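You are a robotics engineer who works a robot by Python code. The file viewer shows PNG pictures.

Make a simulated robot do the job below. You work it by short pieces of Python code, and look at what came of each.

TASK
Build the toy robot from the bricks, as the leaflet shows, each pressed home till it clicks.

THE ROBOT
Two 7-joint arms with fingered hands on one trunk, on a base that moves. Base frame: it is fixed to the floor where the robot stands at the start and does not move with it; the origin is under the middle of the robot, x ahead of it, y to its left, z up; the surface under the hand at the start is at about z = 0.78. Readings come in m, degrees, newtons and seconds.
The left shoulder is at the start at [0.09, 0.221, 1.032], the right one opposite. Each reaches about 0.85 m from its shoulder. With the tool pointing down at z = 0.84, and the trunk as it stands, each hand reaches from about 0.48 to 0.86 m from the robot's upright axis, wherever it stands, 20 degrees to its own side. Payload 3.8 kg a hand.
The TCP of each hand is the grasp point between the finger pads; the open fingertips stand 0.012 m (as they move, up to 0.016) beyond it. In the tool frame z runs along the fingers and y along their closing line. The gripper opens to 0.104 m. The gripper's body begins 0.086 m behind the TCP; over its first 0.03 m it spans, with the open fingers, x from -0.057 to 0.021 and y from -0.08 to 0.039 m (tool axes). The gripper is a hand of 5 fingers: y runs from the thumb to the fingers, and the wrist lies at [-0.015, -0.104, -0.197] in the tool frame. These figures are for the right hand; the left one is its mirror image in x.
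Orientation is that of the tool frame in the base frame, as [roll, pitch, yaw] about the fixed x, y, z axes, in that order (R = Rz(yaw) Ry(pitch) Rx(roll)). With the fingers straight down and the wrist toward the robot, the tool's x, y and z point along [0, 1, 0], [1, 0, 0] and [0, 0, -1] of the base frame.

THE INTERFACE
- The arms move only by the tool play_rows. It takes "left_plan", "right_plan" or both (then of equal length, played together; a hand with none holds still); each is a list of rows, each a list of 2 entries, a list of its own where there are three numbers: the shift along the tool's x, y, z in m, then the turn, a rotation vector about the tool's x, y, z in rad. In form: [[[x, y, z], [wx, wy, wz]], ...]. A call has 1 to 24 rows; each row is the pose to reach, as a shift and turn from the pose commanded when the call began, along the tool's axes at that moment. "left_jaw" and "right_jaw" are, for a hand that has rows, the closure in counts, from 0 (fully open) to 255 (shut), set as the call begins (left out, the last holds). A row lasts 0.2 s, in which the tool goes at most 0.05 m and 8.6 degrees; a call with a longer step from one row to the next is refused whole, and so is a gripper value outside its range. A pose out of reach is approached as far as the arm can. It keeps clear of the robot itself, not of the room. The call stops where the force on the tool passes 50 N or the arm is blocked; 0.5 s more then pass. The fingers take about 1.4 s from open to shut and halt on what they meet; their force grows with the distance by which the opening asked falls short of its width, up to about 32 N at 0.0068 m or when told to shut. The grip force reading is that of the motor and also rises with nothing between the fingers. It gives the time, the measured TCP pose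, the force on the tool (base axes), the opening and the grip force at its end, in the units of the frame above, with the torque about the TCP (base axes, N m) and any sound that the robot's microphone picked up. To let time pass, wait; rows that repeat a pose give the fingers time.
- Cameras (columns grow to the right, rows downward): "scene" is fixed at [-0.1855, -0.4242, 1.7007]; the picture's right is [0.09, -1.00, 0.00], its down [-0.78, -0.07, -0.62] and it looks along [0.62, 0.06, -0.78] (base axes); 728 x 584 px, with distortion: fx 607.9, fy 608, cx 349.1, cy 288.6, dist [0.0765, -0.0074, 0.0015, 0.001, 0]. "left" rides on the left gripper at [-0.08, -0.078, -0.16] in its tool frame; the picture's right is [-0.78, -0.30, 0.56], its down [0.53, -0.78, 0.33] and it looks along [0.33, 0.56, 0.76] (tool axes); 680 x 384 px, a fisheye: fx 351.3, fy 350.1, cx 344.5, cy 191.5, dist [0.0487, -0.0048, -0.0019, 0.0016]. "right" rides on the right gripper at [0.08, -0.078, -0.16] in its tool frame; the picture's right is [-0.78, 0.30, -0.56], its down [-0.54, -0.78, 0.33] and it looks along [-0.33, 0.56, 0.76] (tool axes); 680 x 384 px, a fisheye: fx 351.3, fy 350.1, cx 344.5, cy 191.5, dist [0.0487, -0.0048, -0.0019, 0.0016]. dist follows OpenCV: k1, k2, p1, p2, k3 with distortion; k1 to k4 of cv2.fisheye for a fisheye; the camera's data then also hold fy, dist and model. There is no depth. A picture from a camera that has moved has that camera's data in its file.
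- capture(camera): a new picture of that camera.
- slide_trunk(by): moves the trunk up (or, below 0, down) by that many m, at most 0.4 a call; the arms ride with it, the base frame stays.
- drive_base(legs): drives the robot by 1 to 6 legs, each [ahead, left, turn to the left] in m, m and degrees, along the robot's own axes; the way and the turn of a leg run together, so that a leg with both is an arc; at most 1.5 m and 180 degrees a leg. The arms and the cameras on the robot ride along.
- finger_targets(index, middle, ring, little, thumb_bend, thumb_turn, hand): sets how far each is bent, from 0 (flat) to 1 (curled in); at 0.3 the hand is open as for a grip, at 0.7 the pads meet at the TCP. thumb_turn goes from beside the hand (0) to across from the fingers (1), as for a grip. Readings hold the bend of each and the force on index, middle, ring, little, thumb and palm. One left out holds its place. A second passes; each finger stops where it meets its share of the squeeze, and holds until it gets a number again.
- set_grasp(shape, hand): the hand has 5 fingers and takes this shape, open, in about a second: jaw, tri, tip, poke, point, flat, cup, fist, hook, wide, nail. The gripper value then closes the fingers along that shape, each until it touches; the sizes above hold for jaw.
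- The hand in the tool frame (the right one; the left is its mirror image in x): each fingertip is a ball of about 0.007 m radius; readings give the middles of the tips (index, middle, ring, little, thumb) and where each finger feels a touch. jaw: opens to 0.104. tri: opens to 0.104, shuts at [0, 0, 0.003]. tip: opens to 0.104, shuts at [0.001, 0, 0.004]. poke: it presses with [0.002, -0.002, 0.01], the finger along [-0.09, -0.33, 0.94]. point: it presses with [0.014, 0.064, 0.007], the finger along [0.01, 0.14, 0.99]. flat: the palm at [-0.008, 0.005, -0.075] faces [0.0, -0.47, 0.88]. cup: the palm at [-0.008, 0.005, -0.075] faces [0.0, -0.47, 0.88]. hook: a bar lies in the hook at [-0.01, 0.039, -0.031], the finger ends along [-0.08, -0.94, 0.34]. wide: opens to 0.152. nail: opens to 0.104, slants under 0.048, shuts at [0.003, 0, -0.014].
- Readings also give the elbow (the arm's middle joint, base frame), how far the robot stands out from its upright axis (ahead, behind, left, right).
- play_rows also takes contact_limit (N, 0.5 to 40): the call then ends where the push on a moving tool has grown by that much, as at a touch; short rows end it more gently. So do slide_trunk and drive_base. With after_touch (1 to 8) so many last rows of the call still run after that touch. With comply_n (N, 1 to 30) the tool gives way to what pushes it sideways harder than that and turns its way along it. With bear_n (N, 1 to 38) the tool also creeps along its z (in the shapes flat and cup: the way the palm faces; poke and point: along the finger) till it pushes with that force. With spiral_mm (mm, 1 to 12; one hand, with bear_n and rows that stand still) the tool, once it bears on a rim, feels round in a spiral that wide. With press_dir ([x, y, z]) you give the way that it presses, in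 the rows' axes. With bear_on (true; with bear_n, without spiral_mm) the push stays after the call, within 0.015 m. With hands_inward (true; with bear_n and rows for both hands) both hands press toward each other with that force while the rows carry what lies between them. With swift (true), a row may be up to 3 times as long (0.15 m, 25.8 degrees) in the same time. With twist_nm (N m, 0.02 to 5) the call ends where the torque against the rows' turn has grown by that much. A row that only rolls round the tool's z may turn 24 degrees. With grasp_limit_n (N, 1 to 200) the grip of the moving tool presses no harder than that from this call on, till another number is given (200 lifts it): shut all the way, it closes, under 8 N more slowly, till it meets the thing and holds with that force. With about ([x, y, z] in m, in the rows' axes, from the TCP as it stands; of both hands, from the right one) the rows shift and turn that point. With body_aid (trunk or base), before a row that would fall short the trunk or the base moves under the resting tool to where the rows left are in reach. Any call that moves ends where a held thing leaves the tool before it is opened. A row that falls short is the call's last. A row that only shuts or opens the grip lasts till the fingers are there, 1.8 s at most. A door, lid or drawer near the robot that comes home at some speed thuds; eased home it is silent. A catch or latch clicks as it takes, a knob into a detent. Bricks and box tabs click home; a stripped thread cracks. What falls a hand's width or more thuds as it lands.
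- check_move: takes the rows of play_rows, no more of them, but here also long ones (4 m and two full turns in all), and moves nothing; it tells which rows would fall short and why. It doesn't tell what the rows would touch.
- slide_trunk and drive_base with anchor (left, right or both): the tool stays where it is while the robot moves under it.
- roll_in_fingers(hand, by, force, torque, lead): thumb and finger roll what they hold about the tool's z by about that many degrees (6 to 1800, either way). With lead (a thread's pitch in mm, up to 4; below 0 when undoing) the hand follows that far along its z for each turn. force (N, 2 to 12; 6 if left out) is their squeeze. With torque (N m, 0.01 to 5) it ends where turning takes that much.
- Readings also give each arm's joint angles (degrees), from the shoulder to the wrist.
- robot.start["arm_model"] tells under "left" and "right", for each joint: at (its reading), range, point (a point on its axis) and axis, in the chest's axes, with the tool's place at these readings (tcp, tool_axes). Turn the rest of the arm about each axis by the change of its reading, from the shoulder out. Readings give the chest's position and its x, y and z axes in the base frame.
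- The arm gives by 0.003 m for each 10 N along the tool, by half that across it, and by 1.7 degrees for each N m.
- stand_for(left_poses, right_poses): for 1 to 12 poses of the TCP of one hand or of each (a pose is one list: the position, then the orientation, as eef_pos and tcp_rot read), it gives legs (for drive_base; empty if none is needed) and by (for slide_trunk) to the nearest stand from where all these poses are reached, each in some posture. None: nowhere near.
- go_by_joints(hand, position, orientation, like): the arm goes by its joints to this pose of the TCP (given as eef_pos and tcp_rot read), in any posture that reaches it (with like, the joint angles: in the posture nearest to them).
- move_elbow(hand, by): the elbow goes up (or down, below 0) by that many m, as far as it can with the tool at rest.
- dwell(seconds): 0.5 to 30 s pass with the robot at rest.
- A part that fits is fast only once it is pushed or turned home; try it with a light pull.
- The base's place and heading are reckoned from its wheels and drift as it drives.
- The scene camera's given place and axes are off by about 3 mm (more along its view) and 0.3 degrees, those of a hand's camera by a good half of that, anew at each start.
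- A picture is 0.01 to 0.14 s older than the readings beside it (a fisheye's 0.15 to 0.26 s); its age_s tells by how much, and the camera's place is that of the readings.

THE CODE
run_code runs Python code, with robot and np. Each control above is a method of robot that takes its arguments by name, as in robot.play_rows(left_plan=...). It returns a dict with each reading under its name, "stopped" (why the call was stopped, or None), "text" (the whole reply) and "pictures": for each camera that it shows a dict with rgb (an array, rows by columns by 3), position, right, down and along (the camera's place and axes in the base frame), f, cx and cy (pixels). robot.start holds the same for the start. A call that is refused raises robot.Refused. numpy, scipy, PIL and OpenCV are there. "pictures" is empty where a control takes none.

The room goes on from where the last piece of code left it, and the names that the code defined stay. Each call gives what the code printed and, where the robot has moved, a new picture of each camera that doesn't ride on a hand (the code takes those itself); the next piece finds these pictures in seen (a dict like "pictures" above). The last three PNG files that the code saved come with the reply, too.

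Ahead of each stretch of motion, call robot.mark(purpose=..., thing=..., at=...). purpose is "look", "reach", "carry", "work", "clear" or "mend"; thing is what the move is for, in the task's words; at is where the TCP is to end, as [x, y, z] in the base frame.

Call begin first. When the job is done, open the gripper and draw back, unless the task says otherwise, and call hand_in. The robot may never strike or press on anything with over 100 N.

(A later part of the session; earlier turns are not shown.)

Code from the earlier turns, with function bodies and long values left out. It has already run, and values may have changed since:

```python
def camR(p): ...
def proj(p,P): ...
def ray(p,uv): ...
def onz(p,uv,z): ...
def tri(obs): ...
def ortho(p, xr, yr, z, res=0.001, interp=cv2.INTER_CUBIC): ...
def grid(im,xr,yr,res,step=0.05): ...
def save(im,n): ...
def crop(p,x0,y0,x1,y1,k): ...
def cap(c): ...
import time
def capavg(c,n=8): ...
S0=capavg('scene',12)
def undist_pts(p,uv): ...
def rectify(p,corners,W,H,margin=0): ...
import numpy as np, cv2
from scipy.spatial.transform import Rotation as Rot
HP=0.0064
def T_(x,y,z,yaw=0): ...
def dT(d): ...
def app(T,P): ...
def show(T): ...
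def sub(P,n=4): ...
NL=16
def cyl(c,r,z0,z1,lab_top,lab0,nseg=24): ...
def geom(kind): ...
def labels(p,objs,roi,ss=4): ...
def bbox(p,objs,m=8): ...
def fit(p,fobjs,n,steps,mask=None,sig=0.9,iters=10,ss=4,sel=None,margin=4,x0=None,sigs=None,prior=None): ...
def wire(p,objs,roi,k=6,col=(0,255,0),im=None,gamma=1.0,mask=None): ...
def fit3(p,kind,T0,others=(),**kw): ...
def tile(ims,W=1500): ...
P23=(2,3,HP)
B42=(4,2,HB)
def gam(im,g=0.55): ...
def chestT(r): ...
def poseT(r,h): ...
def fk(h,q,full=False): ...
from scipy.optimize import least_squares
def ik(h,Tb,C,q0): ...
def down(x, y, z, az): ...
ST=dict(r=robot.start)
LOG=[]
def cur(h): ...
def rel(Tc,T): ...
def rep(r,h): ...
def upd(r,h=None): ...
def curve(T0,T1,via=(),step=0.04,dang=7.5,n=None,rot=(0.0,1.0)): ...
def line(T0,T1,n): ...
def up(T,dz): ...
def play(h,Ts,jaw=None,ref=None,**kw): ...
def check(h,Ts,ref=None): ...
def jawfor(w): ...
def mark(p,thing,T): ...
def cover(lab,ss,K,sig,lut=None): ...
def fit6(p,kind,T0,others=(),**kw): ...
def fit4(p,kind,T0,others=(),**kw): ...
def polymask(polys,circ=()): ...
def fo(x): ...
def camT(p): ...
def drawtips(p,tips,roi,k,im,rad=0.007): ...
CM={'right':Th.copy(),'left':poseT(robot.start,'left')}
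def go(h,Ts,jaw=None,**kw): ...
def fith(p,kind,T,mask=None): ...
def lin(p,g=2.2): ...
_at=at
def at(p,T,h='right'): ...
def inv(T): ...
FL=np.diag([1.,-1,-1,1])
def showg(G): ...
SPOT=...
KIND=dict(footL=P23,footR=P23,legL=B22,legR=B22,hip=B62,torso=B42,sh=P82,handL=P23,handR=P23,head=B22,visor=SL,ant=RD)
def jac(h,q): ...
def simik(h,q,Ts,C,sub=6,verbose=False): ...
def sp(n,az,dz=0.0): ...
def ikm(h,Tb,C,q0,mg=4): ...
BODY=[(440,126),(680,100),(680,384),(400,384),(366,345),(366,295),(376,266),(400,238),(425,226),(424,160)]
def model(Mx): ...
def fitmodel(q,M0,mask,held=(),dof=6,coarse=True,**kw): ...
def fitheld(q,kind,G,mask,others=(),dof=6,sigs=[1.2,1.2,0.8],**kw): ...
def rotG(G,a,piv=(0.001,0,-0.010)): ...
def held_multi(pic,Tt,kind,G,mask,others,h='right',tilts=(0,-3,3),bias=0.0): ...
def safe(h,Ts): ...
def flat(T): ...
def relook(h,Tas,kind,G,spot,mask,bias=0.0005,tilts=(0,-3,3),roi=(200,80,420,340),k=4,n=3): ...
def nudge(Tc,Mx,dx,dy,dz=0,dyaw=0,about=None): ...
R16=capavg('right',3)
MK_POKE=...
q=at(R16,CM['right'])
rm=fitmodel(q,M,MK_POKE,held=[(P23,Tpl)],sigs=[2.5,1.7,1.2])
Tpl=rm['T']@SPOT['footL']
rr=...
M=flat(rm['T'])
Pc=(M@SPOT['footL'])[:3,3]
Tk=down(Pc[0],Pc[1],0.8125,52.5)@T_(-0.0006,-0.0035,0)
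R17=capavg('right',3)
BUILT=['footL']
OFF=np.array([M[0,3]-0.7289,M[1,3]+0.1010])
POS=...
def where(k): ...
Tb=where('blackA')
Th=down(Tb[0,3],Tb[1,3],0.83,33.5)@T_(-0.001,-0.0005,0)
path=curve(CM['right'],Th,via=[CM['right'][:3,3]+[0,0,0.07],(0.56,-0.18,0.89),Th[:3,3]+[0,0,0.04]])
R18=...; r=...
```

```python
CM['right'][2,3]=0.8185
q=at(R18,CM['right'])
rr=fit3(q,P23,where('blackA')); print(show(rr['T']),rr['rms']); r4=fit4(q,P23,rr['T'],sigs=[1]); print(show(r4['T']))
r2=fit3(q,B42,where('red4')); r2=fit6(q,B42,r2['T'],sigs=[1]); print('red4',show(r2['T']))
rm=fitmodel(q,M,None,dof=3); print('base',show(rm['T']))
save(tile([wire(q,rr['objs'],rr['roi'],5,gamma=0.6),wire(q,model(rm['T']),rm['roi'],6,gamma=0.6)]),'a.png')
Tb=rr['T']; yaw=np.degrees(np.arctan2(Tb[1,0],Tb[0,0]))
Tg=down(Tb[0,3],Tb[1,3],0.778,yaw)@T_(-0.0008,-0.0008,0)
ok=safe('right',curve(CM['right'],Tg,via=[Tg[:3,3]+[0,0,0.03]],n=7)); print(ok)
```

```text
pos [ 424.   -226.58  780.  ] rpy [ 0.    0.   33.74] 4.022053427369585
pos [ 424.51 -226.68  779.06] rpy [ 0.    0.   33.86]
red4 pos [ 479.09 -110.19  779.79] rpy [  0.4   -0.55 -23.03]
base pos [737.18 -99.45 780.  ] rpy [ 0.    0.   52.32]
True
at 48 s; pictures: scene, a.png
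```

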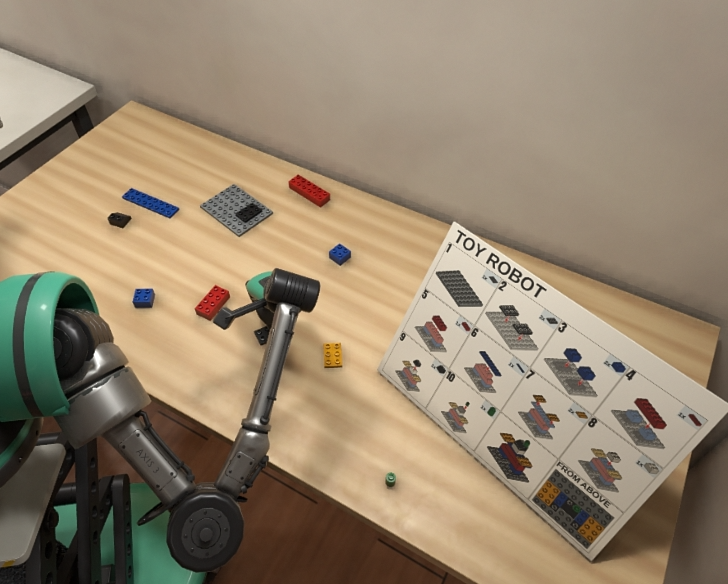

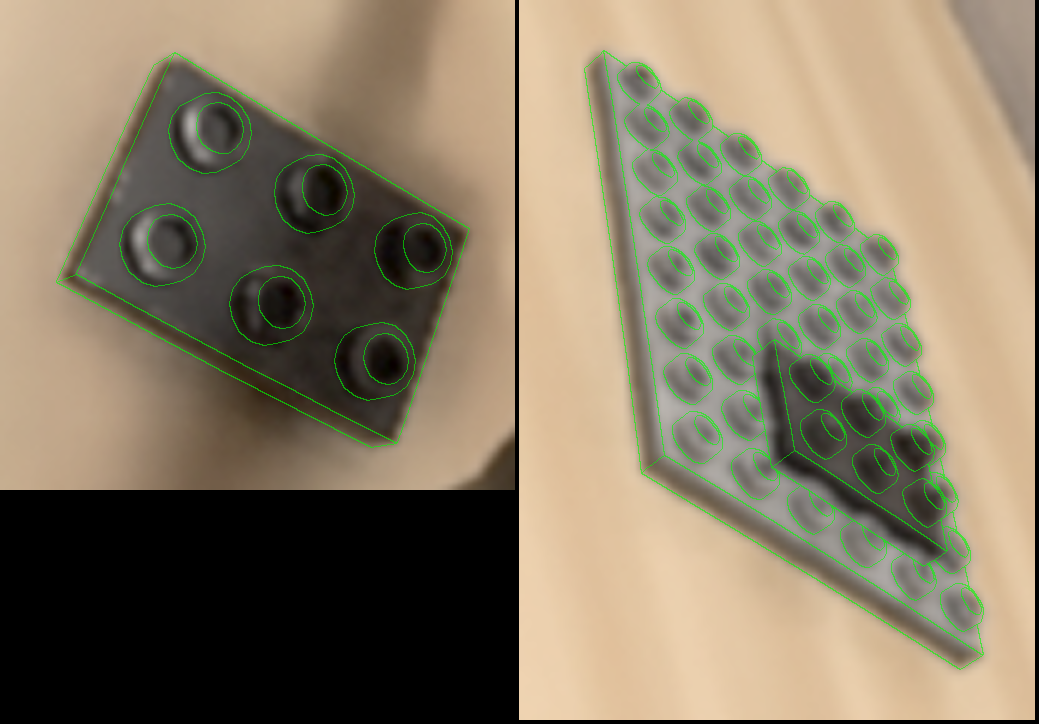

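```python
S3=capavg('scene',2)
def scene_base(Sx,T0,mask=None):
    r=fitmodel(lin(Sx),T0,mask,dof=3,sigs=[2.5,1.7,1.2]); return r['T']
B_=BUILT; BUILT=[]; MS0=scene_base(S0,T_(0.7265,-0.098,0.78,52.3)); BUILT=B_; MS=scene_base(S3,MS0); print(show(MS0),show(MS))
def nail_pick(h,Tg,thing,w=0.042,lim=6):
    mark('reach',thing,up(Tg,-0.005))
    T0=CM[h]; Tm=Tg.copy(); Tm[2,3]=max(0.805,min(T0[2,3]-0.008,0.812))
    path=line(T0,Tm,4)+curve(Tm,Tg,n=4)
    r=go(h,path,jaw=jawfor(w))
    r=go(h,[up(Tg,-0.0015),up(Tg,-0.003),up(Tg,-0.0035),up(Tg,-0.0035)],bear_n=3); print(r.get(h+'_touch'))
    CM[h]=Tg.copy(); CM[h][2,3]=0.7715
    if r[h+'_eef_pos'][2]>0.777 or r[h+'_wrist_force'][2]<1.2: print('not on the table?'); return None
    r=go(h,[CM[h]]*2,jaw=255,bear_n=3,grasp_limit_n=lim); print(r.get(h+'_touch'),r[h+'_fingertips'])
    return r
r=nail_pick('right',Tg,'black 2x3 plate (second foot)')
R19=capavg('right',2); save(gam(crop(R19,270,170,420,350,4),0.6),'r.png')
```

```text
pos [726.47 -97.8  780.  ] rpy [ 0.    0.   52.21] pos [729.18 -95.91 780.  ] rpy [ 0.    0.   52.07]
t=50.3 stop=None right: pos [ 423.8 -227.4  777.5] rot [-179.8, -0.1, 123.7] F [-0.2, 0.6, 0.1] M [0.0, 0.0, -0.02] open 0.0423 grip 0.1 ff [0.1, 0.1, 0.0, 0.1, 0.0, 0.1]
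   > right joints allow a turn about the tool's z of: [30.0, -130.0]
t=51.4 stop=None right: pos [ 423.2 -227.1  772.9] rot [180.0, -0.1, 123.6] F [0.7, -0.2, 3.7] M [0.07, -0.01, -0.03] open 0.0426 grip 0.1 ff [3.0, 0.1, 0.0, 0.0, 0.4, 0.0]
   > right joints allow a turn about the tool's z of: [30.0, -140.0]
   !! commanded pose uncertain
[[0.0051, 0.0249, -0.007], None, None, None, [-0.0017, -0.023, -0.0066]]
t=52.3 stop=None right: pos [ 423.6 -226.9  772.7] rot [180.0, -0.1, 123.6] F [0.3, 1.5, 3.3] M [0.05, -0.01, -0.01] open 0.0295 grip 6.6 ff [3.7, 0.1, 0.0, 0.0, 1.6, 0.0]
   > right joints allow a turn about the tool's z of: [30.0, -140.0]
   !! commanded pose uncertain
[[0.0052, 0.0167, -0.0093], None, None, None, [0.0013, -0.0193, -0.0111]] [[0.0028, 0.0201, -0.0144], [-0.0092, -0.0036, -0.0468], [-0.0242, -0.0075, -0.0551], [-0.0359, -0.0079, -0.0614], [0.0019, -0.0238, -0.0149]]
at 52 s; pictures: scene, r.png
```

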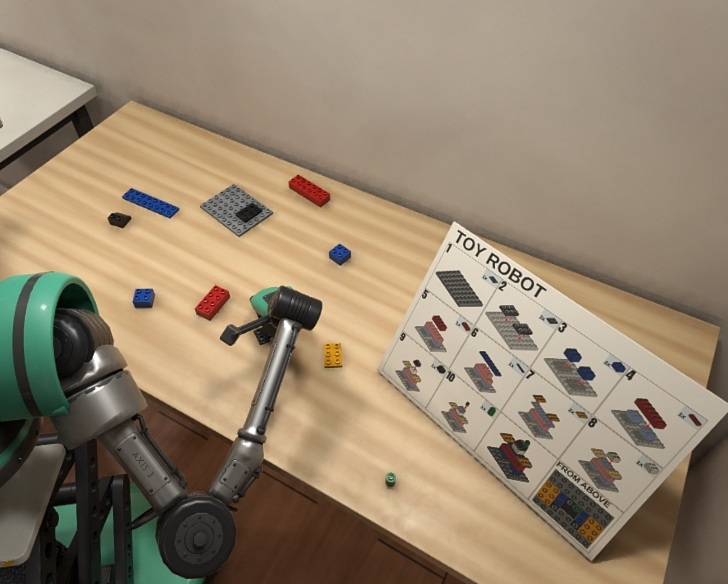

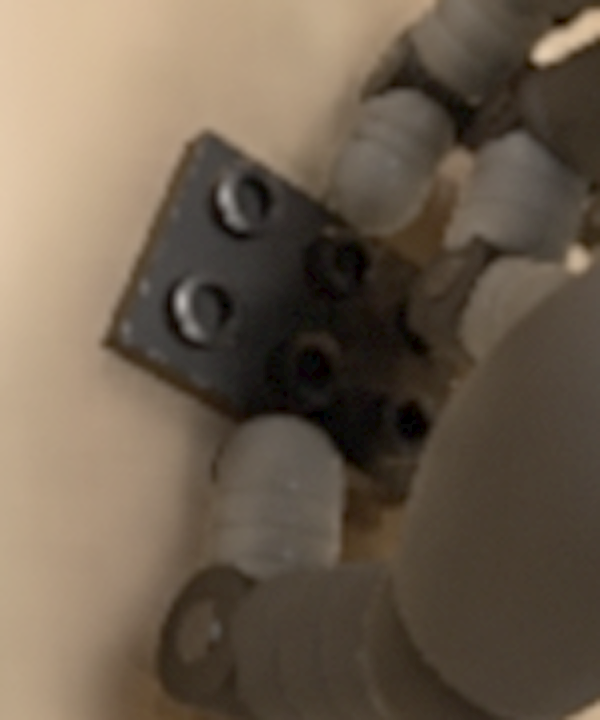

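```python
M=T_(*(MS[:3,3]-MS0[:3,3]))@M
for l in LOG[-9:]: print(l['t'],l['right_joint angles'],l['right_elbow'],l['chest position'])
C1=chestT(ST['r'])
l=LOG[-6]; o=simik('right',l['right_joint angles'],curve(poseT(l,'right'),up(Th,-0.0115),via=[poseT(l,'right')[:3,3]+[0,0,0.06],(0.56,-0.18,0.88),Th[:3,3]+[0,0,0.03]]),C1); print('sim of last reach',np.round(o[-1][0]),o[-1][2][3])
G=T_(0.0005,0.0014,-0.0058)@FL@T_(0,0,0,-90); print(showg(G))
Tp=M@SPOT['footR']@inv(G); Tv=up(Tp,0.0046+0.012)
T0=CM['right']; T1=up(T0,0.018)
path=[up(T0,0.003),up(T0,0.009),T1]+curve(T1,Tv,via=[T1[:3,3]+[0,0,0.05],(0.58,-0.17,0.86),Tv[:3,3]+[0,0,0.04]])
for qq,e,P in simik('right',ST['r']['right_joint angles'],path,C1): print(np.round(qq),round(e,1),np.round(P[3],3))
print(safe('right',path))
```

```text
39.5 [-43.2, 101.2, 51.5, 84.7, 123.0, -54.1, -47.2] [0.3455, -0.2842, 1.0613] [0.1265, 0.1839, 1.0476]
41.1 [-43.3, 101.2, 51.5, 84.7, 123.2, -54.2, -47.3] [0.3455, -0.2842, 1.0613] [0.1266, 0.1839, 1.0476]
42.2 [-43.5, 100.0, 51.0, 85.6, 122.7, -53.5, -47.7] [0.3392, -0.2877, 1.0557] [0.1266, 0.1839, 1.0476]
44.3 [-45.3, 100.9, 50.3, 84.9, 124.5, -50.8, -49.6] [0.3451, -0.2832, 1.0572] [0.1244, 0.1852, 1.0465]
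47.2 [-37.2, 26.8, 78.9, 132.8, 93.9, -87.8, -38.1] [0.0516, -0.2187, 0.8814] [0.128, 0.1851, 1.0453]
48.1 [-37.2, 26.9, 78.9, 132.8, 93.9, -87.8, -38.0] [0.0516, -0.2187, 0.8814] [0.128, 0.1851, 1.0453]
50.3 [-37.9, 24.2, 72.4, 131.3, 89.7, -82.9, -42.5] [0.0457, -0.2069, 0.8774] [0.1281, 0.1852, 1.0451]
51.4 [-37.8, 23.8, 71.6, 131.1, 89.1, -82.2, -43.1] [0.0443, -0.2085, 0.8737] [0.1279, 0.1854, 1.0451]
52.3 [-37.8, 23.8, 71.5, 131.1, 89.1, -82.2, -43.0] [0.0446, -0.2069, 0.875] [0.128, 0.1854, 1.0451]
sim of last reach [-38.  27.  79. 133.  94. -86. -39.] [ 0.0506 -0.2188  0.8871]
in tool [ 0.5  1.4 -5.8] yaw -90.00 tilt about tool x 0.00, about tool y -0.00
[-38.  24.  72. 131.  89. -82. -43.] 0.0 [ 0.044 -0.205  0.877]
[-38.  24.  73. 131.  90. -83. -43.] 0.0 [ 0.045 -0.207  0.878]
[-38.  25.  74. 132.  91. -84. -42.] 0.0 [ 0.047 -0.21   0.88 ]
[-38.  26.  75. 132.  92. -85. -41.] 0.0 [ 0.049 -0.213  0.881]
[-37.  29.  77. 131.  94. -86. -38.] 0.0 [ 0.062 -0.227  0.886]
[-36.  37.  76. 130.  94. -86. -34.] 0.0 [ 0.091 -0.251  0.895]
[-34.  45.  72. 127.  94. -84. -30.] 0.0 [ 0.125 -0.273  0.908]
[-32.  53.  67. 123.  94. -80. -28.] 0.0 [ 0.16  -0.29   0.924]
[-30.  62.  62. 118.  95. -76. -26.] 0.0 [ 0.195 -0.302  0.945]
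[-29.  70.  57. 113.  97. -71. -26.] 0.0 [ 0.23  -0.308  0.97 ]
[-28.  80.  51. 107. 101. -65. -28.] 0.0 [ 0.266 -0.309  1.001]
[-30.  90.  47.  99. 108. -58. -31.] 0.0 [ 0.304 -0.301  1.036]
[-35. 101.  45.  92. 118. -52. -36.] 0.0 [ 0.342 -0.284  1.066]
[-42. 110.  46.  84. 126. -48. -43.] 0.0 [ 0.376 -0.261  1.079]
[-47. 113.  48.  79. 131. -46. -47.] 0.0 [ 0.393 -0.249  1.078]
[-48. 114.  48.  79. 132. -46. -48.] 0.0 [ 0.396 -0.248  1.076]
True
at 52 s; pictures: scene
```

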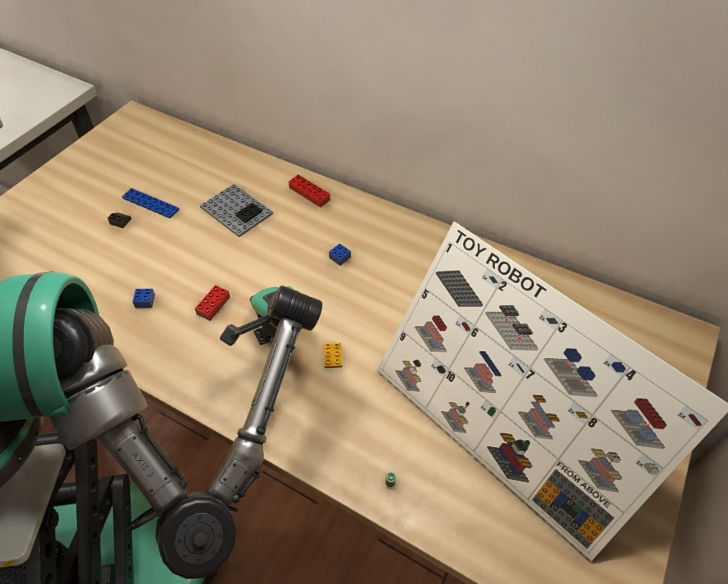

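```python
mark('carry','black 2x3 plate (second foot)',Tp)
Tv=up(Tp,0.0046+0.007)
path=[up(T0,0.003),up(T0,0.009),T1]+curve(T1,Tv,via=[T1[:3,3]+[0,0,0.05],(0.58,-0.16,0.86),Tv[:3,3]+[0,0,0.05]],step=0.035)
r=go('right',path); print(r.get('right_touch'),r['right_fingertips'],r['right_joint angles'])
R20=capavg('right',3); q=at(R20,CM['right'])
save(gam(crop(R20,180,100,440,384,4),0.6),'r.png')
```

```text
t=56.3 stop=None right: pos [758.3 -79.3 793.3] rot [180.0, -0.2, 142.4] F [1.0, 0.6, 0.1] M [0.0, 0.02, -0.01] open 0.0255 grip 5.8 ff [5.5, 0.1, 0.0, 0.1, 5.7, 0.0]
   > right joints allow a turn about the tool's z of: [30.0, -50.0]
[[-0.0026, 0.0148, -0.0087], None, None, None, [0.0004, -0.0176, -0.0067]] [[0.0025, 0.019, -0.0145], [-0.009, -0.0025, -0.0592], [-0.025, -0.0041, -0.0653], [-0.0373, -0.0045, -0.0705], [0.0035, -0.0222, -0.014]] [-48.6, 114.1, 48.0, 78.3, 132.1, -45.5, -48.3]
at 56 s; pictures: scene, r.png
```

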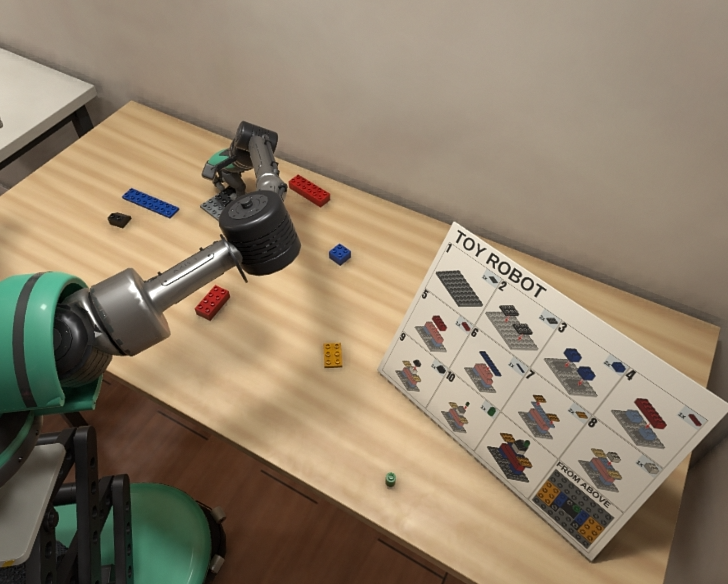

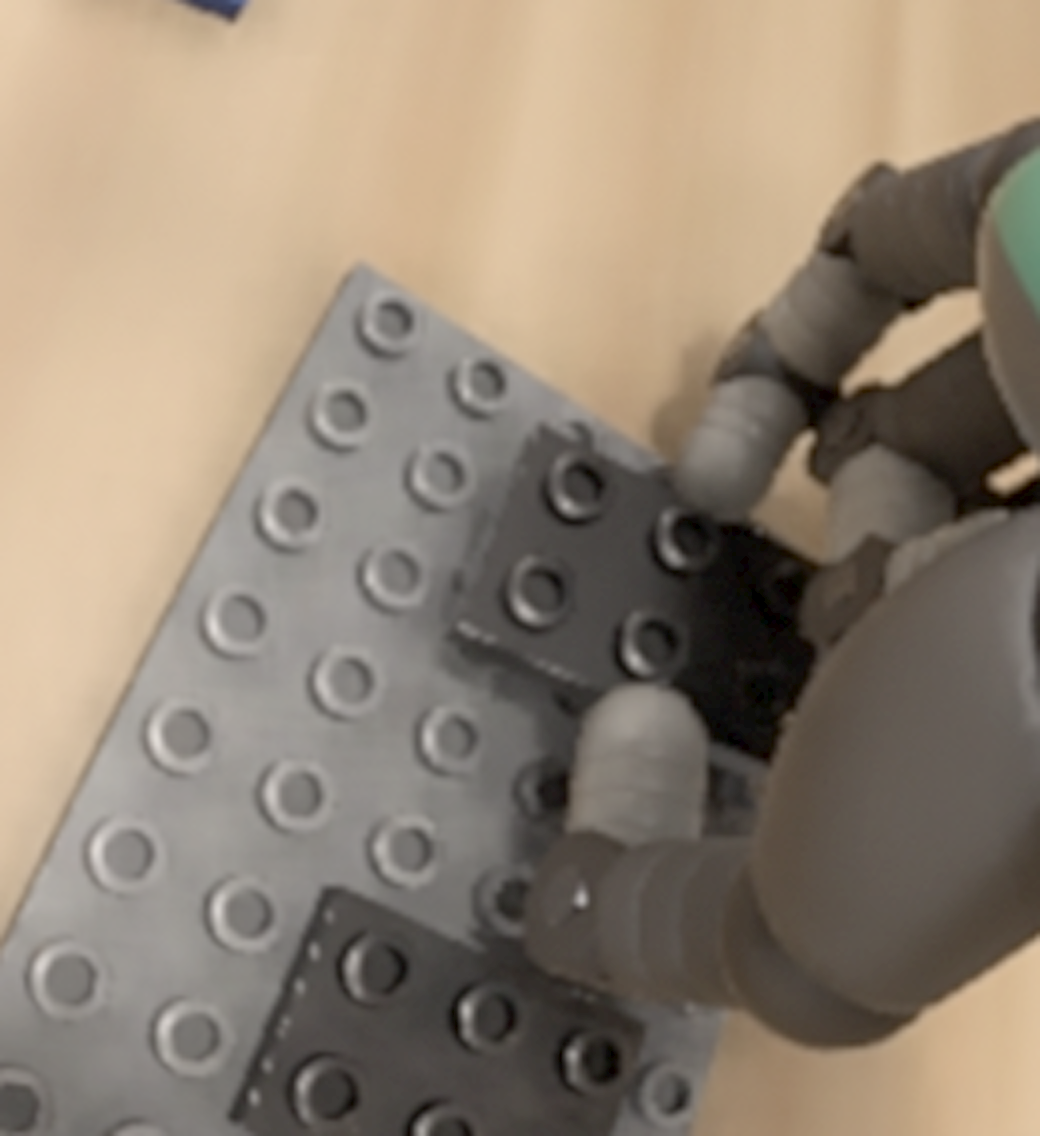

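```python
MK_NAIL32=polymask([BODY,[(321,286),(359,286),(359,306),(372,306),(372,384),(350,350),(312,345),(308,316),(320,305)],[(349,212),(355,187),(371,170),(385,148),(398,138),(440,126),(440,230),(400,262),(379,262),(379,225)]],[(340,287,18),(364,214,15)])
def relook(h,Tas,kind,G,spot,mask,bias=0.0005,tilts=(0,-3,3),roi=(200,120,420,384),k=4,n=3,pic=None,dof=6):
    pic=pic or capavg(h,n); q=at(pic,Tas,h)
    rm=fitmodel(q,M,mask,held=[(kind,Tas@G)],dof=dof); print('base',show(rm['T']),round(rm['rms'],1))
    Gn=held_multi(pic,Tas,kind,G,mask,model(rm['T']),h=h,bias=bias,tilts=tilts)
    print('held vs spot',show(inv(rm['T']@SPOT[spot])@Tas@Gn))
    save(tile([wire(q,model(rm['T'])+[(kind,Tas@Gn)],roi,k,gamma=0.6),gam(crop(q,270,180,410,320,4),0.6)],1600),'a.png')
    return pic,rm['T'],Gn
_,M1,G2=relook('right',CM['right'],P23,G,'footR',MK_NAIL32,pic=R20,tilts=(0,-5,5))
```

```text
base pos [ 731.49 -101.55  775.42] rpy [-0.5  -0.29 52.33] 9.1
  g1.3 in tool [ 2.45 -1.28 -9.48] yaw -87.85 tilt about tool x 5.26, about tool y -6.94 0.696
  g2.2 in tool [  4.07  -3.48 -13.46] yaw -87.50 tilt about tool x 4.95, about tool y -6.07 0.185
held vs spot pos [-2.8   4.55 24.07] rpy [-5.36  5.45  2.05]
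at 56 s; pictures: a.png
```

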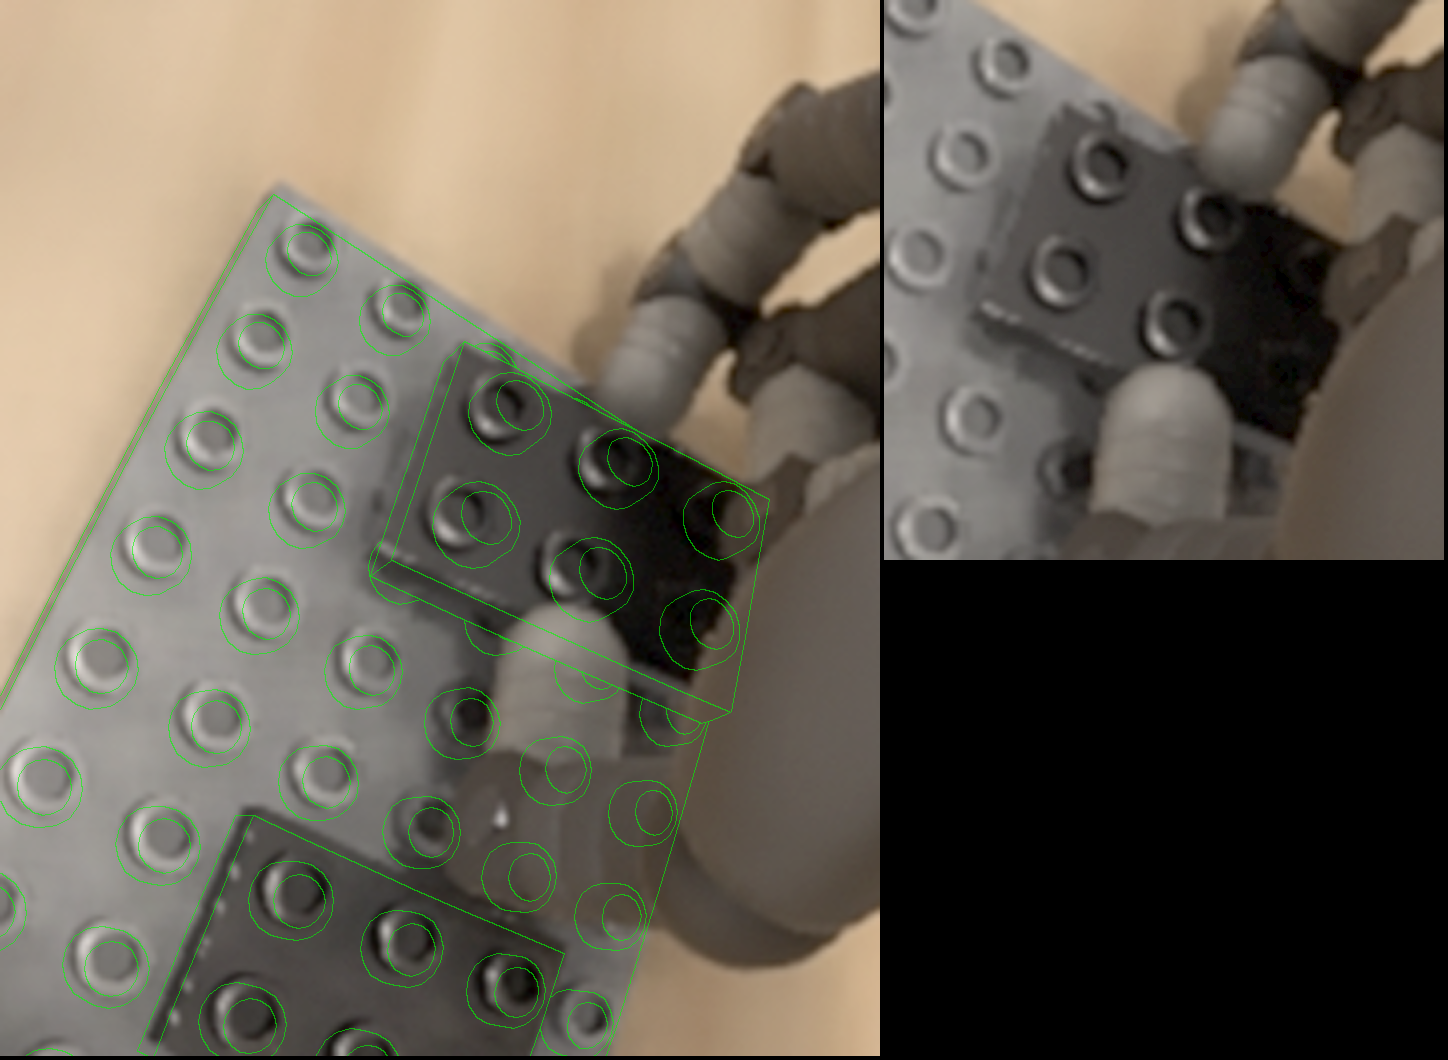

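```python
def evalcost(p,objs,mask,sel,roi,M_=None,sig=1.3,ss=2,ex=0.9):
    a,b,c,d=roi; I=cv2.GaussianBlur(p['f32'][b:d,a:c].astype(np.float32),(0,0),ex)
    lab=labels(p,objs,roi,ss); K=1+NL*len(objs); pres=np.nonzero(np.bincount(lab.ravel(),minlength=K))[0]; lut=np.zeros(K,int); lut[pres]=np.arange(len(pres))
    B=cover(lab,ss,len(pres),sig,lut)
    if M_ is None:
        own=B[...,[j for j,l in enumerate(pres) if l>0 and (l-1)//NL in sel]].sum(-1)
        M_=cv2.dilate((own>0.5).astype(np.uint8),np.ones((9,9),np.uint8))>0
        if mask is not None: M_&=~mask[b:d,a:c]
    # high-passed comparison, so that soft shadows count little
    hp=lambda X:X-cv2.GaussianBlur(X,(0,0),5).reshape(X.shape)
    A=hp(B)[M_]; y=hp(I)[M_]; co=np.linalg.solve(A.T@A+0.05*np.eye(A.shape[1]),A.T@y); e=np.linalg.norm(y-A@co,axis=1)
    return float(np.mean(np.log1p((e/8)**2))),M_
def gridsearch(p,f,mask,sel,span=0.006,step=0.0015):
    roi=bbox(p,[f(0,0)[i] for i in sel],12); _,M_=evalcost(p,f(0,0),mask,sel,roi); g=np.arange(-span,span+1e-9,step)
    Cc=np.array([[evalcost(p,f(x,y),mask,sel,roi,M_)[0] for y in g] for x in g]); i,j=np.unravel_index(Cc.argmin(),Cc.shape); return g[i],g[j],Cc
_fm=fitmodel
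def fitmodel(q,M0,mask,held=(),dof=6,span=0.006,**kw):
    if span:
        x,y,Cc=gridsearch(lin(q,1.0) if False else q,lambda x,y:model(T_(x,y,0)@M0)+list(held),mask,list(range(1+len(BUILT))),span=span); M0=T_(x,y,0)@M0
    return _fm(q,M0,mask,held=held,dof=dof,coarse=False,**kw)
def pnp(q,T0,pts,uvs,zprior=None):
    f=lambda x:np.r_[(proj(q,app(T0@dT(x),pts))-np.array(uvs)).ravel(),x[:3]/0.01]
    s=least_squares(f,np.zeros(6),x_scale=[1e-3]*3+[1e-2]*3); return T0@dT(s.x),np.abs(s.fun).max()
q=at(R20,CM['right'])
t=time.time(); rm=fitmodel(q,M,MK_NAIL32,held=[(P23,q['T']@G)]); print(show(rm['T']),rm['rms'],time.time()-t); M1=rm['T']
zt=HP+0.0046
Tn,e=pnp(q,q['T']@G,[(0.008,0.016,zt),(-0.008,0.016,zt),(0.008,0,zt),(-0.008,0,zt),(0.008,-0.016,zt),(-0.008,-0.016,zt)],[(325.4,221.4),(315.4,247.6),(352.9,234.6),(343.9,260.4),(378.4,246.6),(371.6,272.6)])
print(showg(inv(q['T'])@Tn),e)
G2=held_multi(R20,CM['right'],P23,inv(q['T'])@Tn,MK_NAIL32,model(M1),tilts=(0,-5,5),bias=0.0005)
print('held vs spot',show(inv(M1@SPOT['footR'])@q['T']@G2))
save(wire(q,model(M1)+[(P23,q['T']@G2)],(200,150,420,384),5,gamma=0.6),'a.png')
```

```text
pos [ 731.83 -100.24  777.04] rpy [ 0.49  0.5  52.32] 7.300540871281465 21.02223253250122
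in tool [ 0.52  1.42 -3.95] yaw -89.71 tilt about tool x 1.76, about tool y -13.33 0.3919408753964717
  g1.3 in tool [ 1.23  2.04 -4.23] yaw -88.97 tilt about tool x 0.16, about tool y -10.81 0.581
  g2.2 in tool [ 0.7   2.91 -3.18] yaw -88.81 tilt about tool x -1.20, about tool y -11.28 0.168
held vs spot pos [ 2.03  1.09 12.71] rpy [-11.81  -1.43   1.45]
at 56 s; pictures: a.png
```

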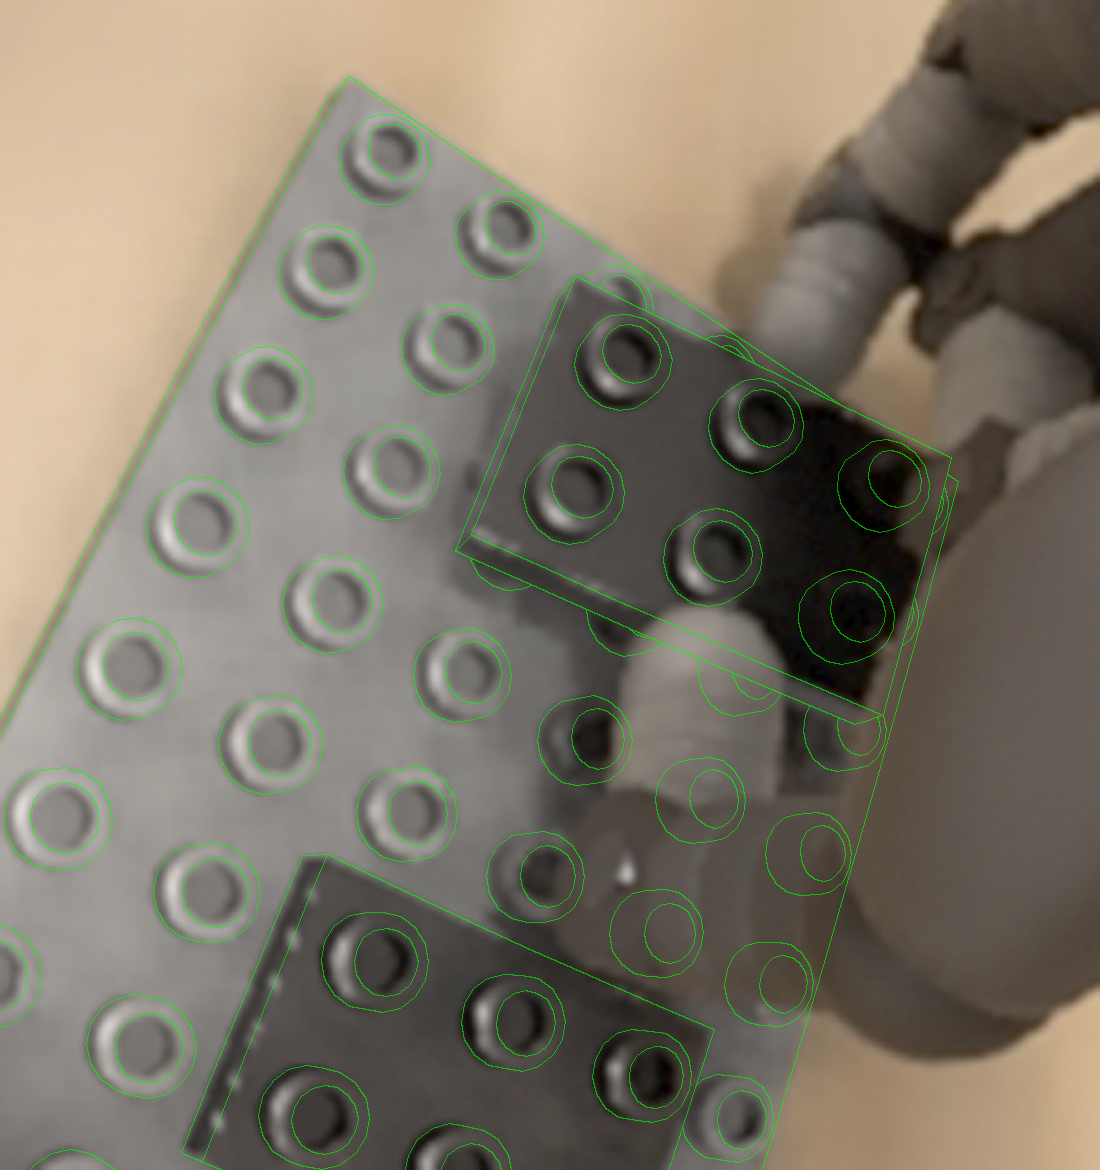

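```python
def mkG(x,y,z,yaw,tx,ty):
    Gm=np.eye(4); Gm[:3,:3]=FL[:3,:3]@Rot.from_euler('zxy',[yaw,tx,-ty],degrees=True).as_matrix(); Gm[:3,3]=np.array([x,y,z])/1000; return Gm
G=mkG(1.1,2.1,-4.2,-89.2,0.3,-10.5); print(showg(G))
M=flat(M1); M[2,3]=0.7778
Tp=M@SPOT['footR']@inv(G); print(show(Tp))
mark('work','black 2x3 plate (second foot)',Tp)
path=line(CM['right'],up(Tp,0.0085),2)+[up(Tp,z) for z in (0.007,0.0055,0.004,0.0025,0.001,-0.0005)]
r=go('right',path,contact_limit=2.5); print(r.get('right_touch'),r['right_fingertips'])
Tas=Tp.copy(); Tas[2,3]=cur('right')[2,3]
M[2,3]=0.779
R21,M1,G2=relook('right',Tas,P23,G,'footR',MK_NAIL32)
```

```text
in tool [ 1.1  2.1 -4.2] yaw -89.20 tilt about tool x 0.30, about tool y -10.50
pos [756.67 -81.63 779.86] rpy [179.69 -10.5  141.58]
t=58.1 stop=stopped in row 6 (right hand): the force on the tool changed by as much as was asked; the commanded pose now lies on the row's line, as far along as the tool got right: pos [757.6 -80.8 785.2] rot [179.8, -10.5, 141.6] F [-0.1, -0.4, 1.5] M [0.0, -0.03, 0.03] open 0.0259 grip 6.2 ff [6.1, 0.0, 0.0, 0.0, 6.6, 0.0]
   > right joints allow a turn about the tool's z of: [150.0, -30.0]
   > stopped in row 6 (right hand): the force on the tool changed by as much as was asked; the commanded pose now lies on the row's line, as far along as the tool got
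   !! commanded pose uncertain
[[-0.0012, 0.0136, -0.0088], None, None, None, [0.0004, -0.0167, -0.0079]] [[0.0025, 0.019, -0.0145], [-0.009, -0.0025, -0.0592], [-0.025, -0.0041, -0.0653], [-0.0373, -0.0045, -0.0705], [0.0035, -0.0222, -0.014]]
base pos [ 729.93 -100.07  779.57] rpy [ 0.38  0.12 50.56] 13.0
  g1.3 in tool [ 0.66  2.07 -2.25] yaw -90.93 tilt about tool x -3.60, about tool y -10.98 0.511
  g2.2 in tool [ 0.49  2.66 -1.91] yaw -90.63 tilt about tool x -4.52, about tool y -12.13 0.181
held vs spot pos [ 1.65 -0.58  1.78] rpy [-1.97 -4.96  0.5 ]
at 58 s; pictures: scene, a.png
```

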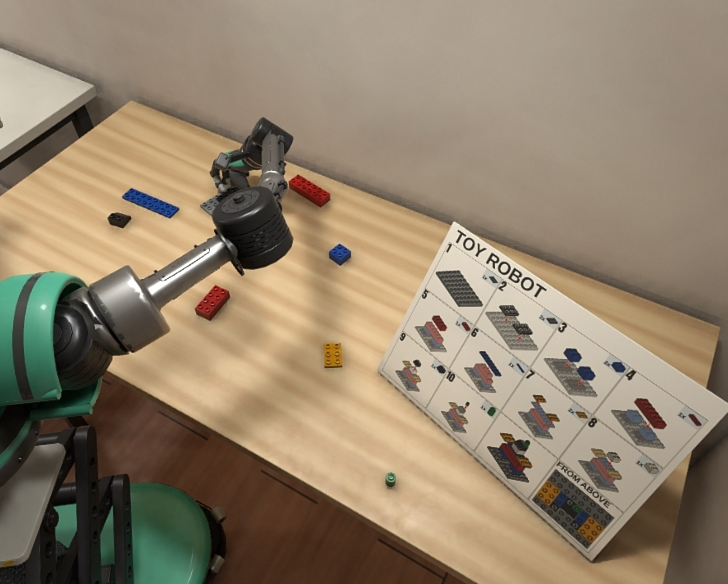

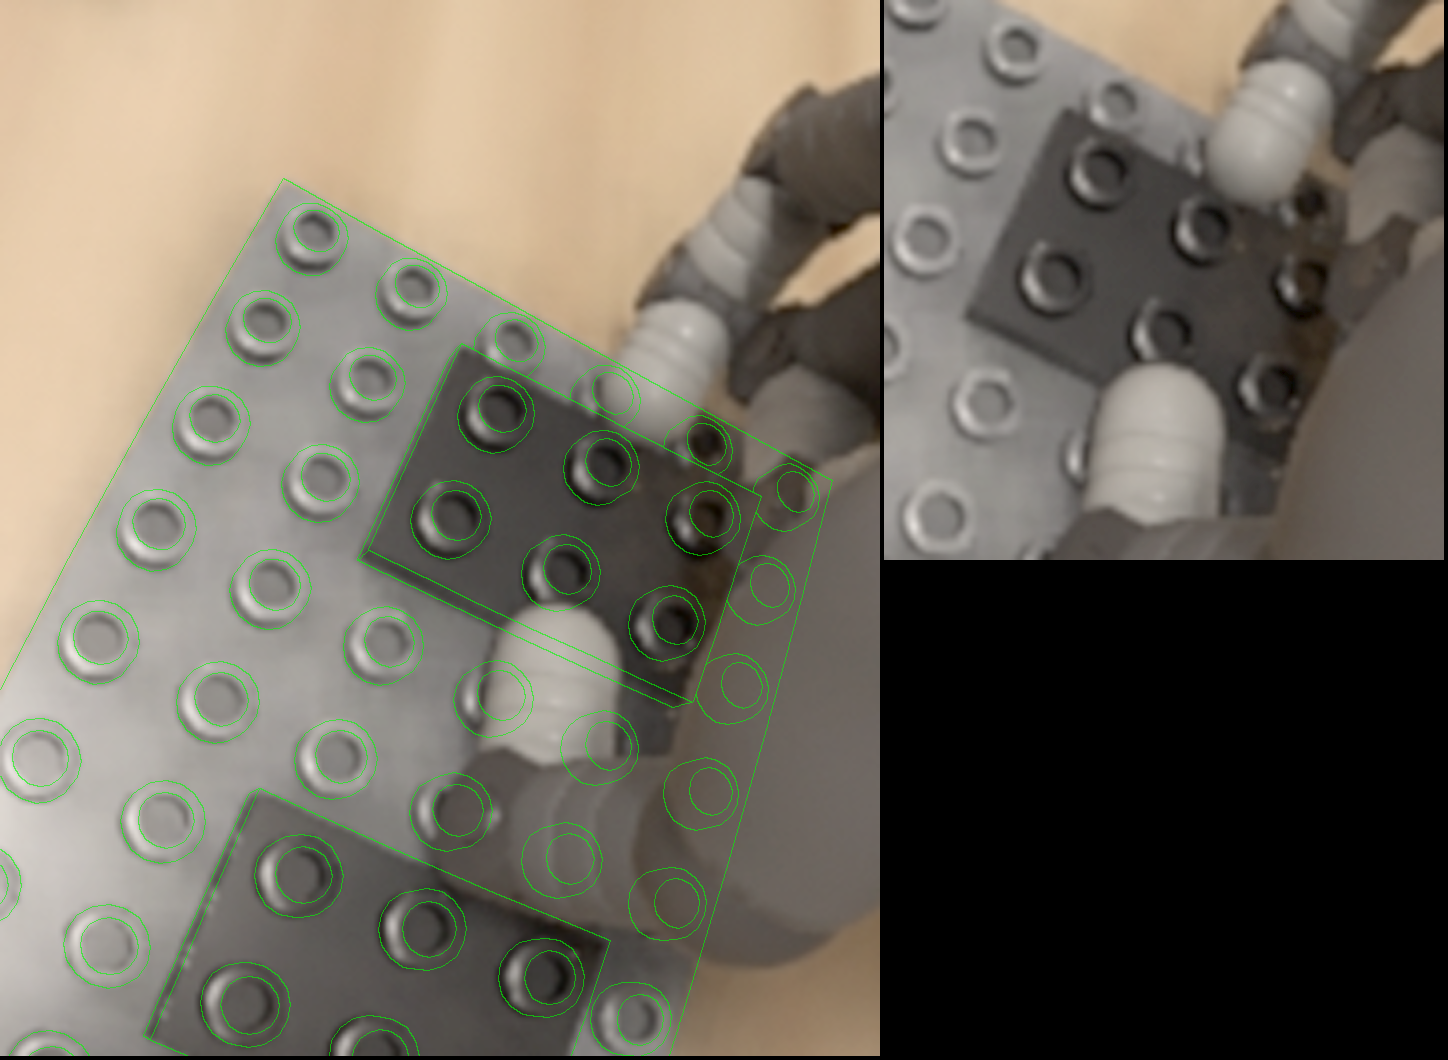

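```python
def levelscan(pic,Tas,Mx,spot,mask,zs=(0,0.002,0.0033,0.0046),h='right',g=1.3,start=None,roi=(280,190,400,310),tilt=True):
    kind=KIND[spot]; Ts=Mx@SPOT[spot]; qq=lin(_at(pic,Tas,h),g); ims=[]; out=[]
    v=Ts[:3,3]-qq['position']; v=v/v[2]
    for z in zs:
        T0=Ts@T_(0,0,z)
        if start is not None: T0=T_(*(start[:3,3]+v*(T0[2,3]-start[2,3])-T0[:3,3]))@T0
        f=lambda x:[(kind,T0@T_(x[0],x[1],0,np.degrees(x[2])))]+model(Mx)
        rr=fit(qq,f,3,[2e-4,2e-4,0.008],mask=mask,sel=[0],sigs=[1.2,1.2,.8],smin=10,margin=3); T=rr['objs'][0][1]
        print(show(inv(Ts)@T),'cost',round(rr['cost'],3)); ims.append(wire(qq,[(kind,T)],roi,4,gamma=0.55)); out.append(T)
    save(tile(ims,1500),'a.png'); return out
o=levelscan(R21,Tas,M1,'footR',MK_NAIL32,start=Tas@G2)
```

```text
pos [ 1.46 -0.88  0.01] rpy [ 0.    0.   -0.34] cost 0.571
pos [ 0.44 -0.41  2.01] rpy [ 0.    0.   -0.54] cost 0.534
pos [-0.26 -0.08  3.3 ] rpy [ 0.    0.   -0.61] cost 0.523
pos [-0.99  0.24  4.6 ] rpy [ 0.    0.   -0.91] cost 0.523
at 58 s; pictures: a.png
```

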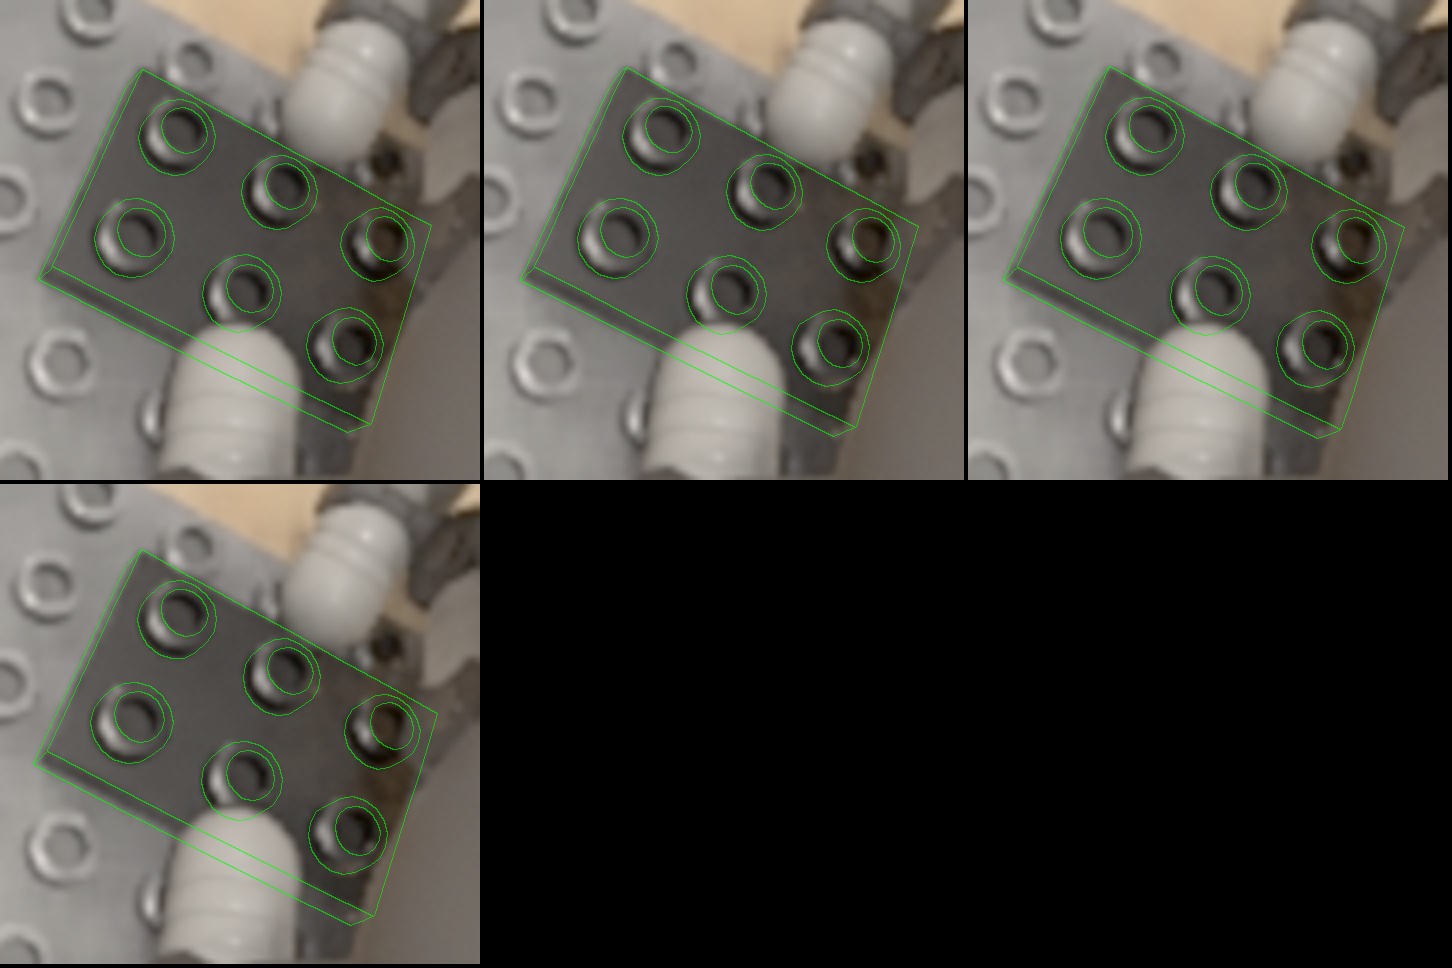

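```python
CM['right']=Tas.copy(); CM['right'][2,3]-=0.001; M=flat(M1)
Pc=(M@SPOT['footR'])[:3,3]
Tk=down(Pc[0],Pc[1],0.824,51)@T_(-0.0014,-0.0005,0)
mark('work','black 2x3 plate (second foot)',up(Tk,-0.02))
T0=CM['right']
path=[T0,up(T0,0.002),up(T0,0.006)]+curve(up(T0,0.006),Tk,via=[T0[:3,3]+[0,0,0.035]],n=4)
r=go('right',path,jaw=jawfor(0.040))
R22=capavg('right',3); q=at(R22,CM['right'])
r=upd(robot.set_grasp(shape='poke',hand='right'),'right'); print(r['right_fingertips'])
MK_NAIL42=polymask([BODY,[(319,296),(357,296),(357,316),(372,316),(372,384),(350,366),(310,360),(305,330),(318,318)],[(353,208),(358,182),(373,165),(390,140),(405,130),(440,126),(440,230),(400,264),(370,260),(372,225)]],[(338,298,18),(368,206,14)])
M[2,3]=0.78
rm=fitmodel(q,M,MK_NAIL42,held=[(P23,M@SPOT['footR']@T_(0,0,0.003))],span=0.003); print('base',show(rm['T']),rm['rms'])
o=levelscan(R22,CM['right'],rm['T'],'footR',MK_NAIL42,zs=(0.002,0.0033,0.0046),roi=(250,200,380,330))
```

```text
t=60.7 stop=None right: pos [755.9 -80.6 825.4] rot [179.8, 0.1, 141.1] F [0.0, 0.6, -0.6] M [-0.02, 0.0, -0.01] open 0.0404 grip 0.0 ff [0.0, 0.1, 0.1, 0.1, 0.1, 0.0]
   > right joints allow a turn about the tool's z of: [170.0, -60.0]
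t=62.3 stop=None right: pos [756.  -80.6 825.4] rot [179.8, 0.0, 141.1] F [0.0, 0.4, 0.2] M [-0.02, -0.01, 0.0] open 0.0 grip 0.1 ff [0.1, 0.1, 0.0, 0.0, 0.0, 0.1]
[[0.0022, 0.0062, 0.0047], [-0.0091, -0.0036, -0.0421], [-0.0244, -0.007, -0.0491], [-0.0387, -0.0084, -0.0579], [0.0115, -0.0005, -0.0391]]
base pos [731.74 -99.52 781.73] rpy [-0.34 -0.28 50.59] 7.141771833224208
pos [ 0.36 -0.68  2.  ] rpy [ 0.   0.  -0.7] cost 0.493
pos [-0.2  -0.19  3.3 ] rpy [ 0.    0.   -0.75] cost 0.506
pos [-0.71  0.27  4.6 ] rpy [ 0.    0.   -0.44] cost 0.525
at 62 s; pictures: scene, a.png
```

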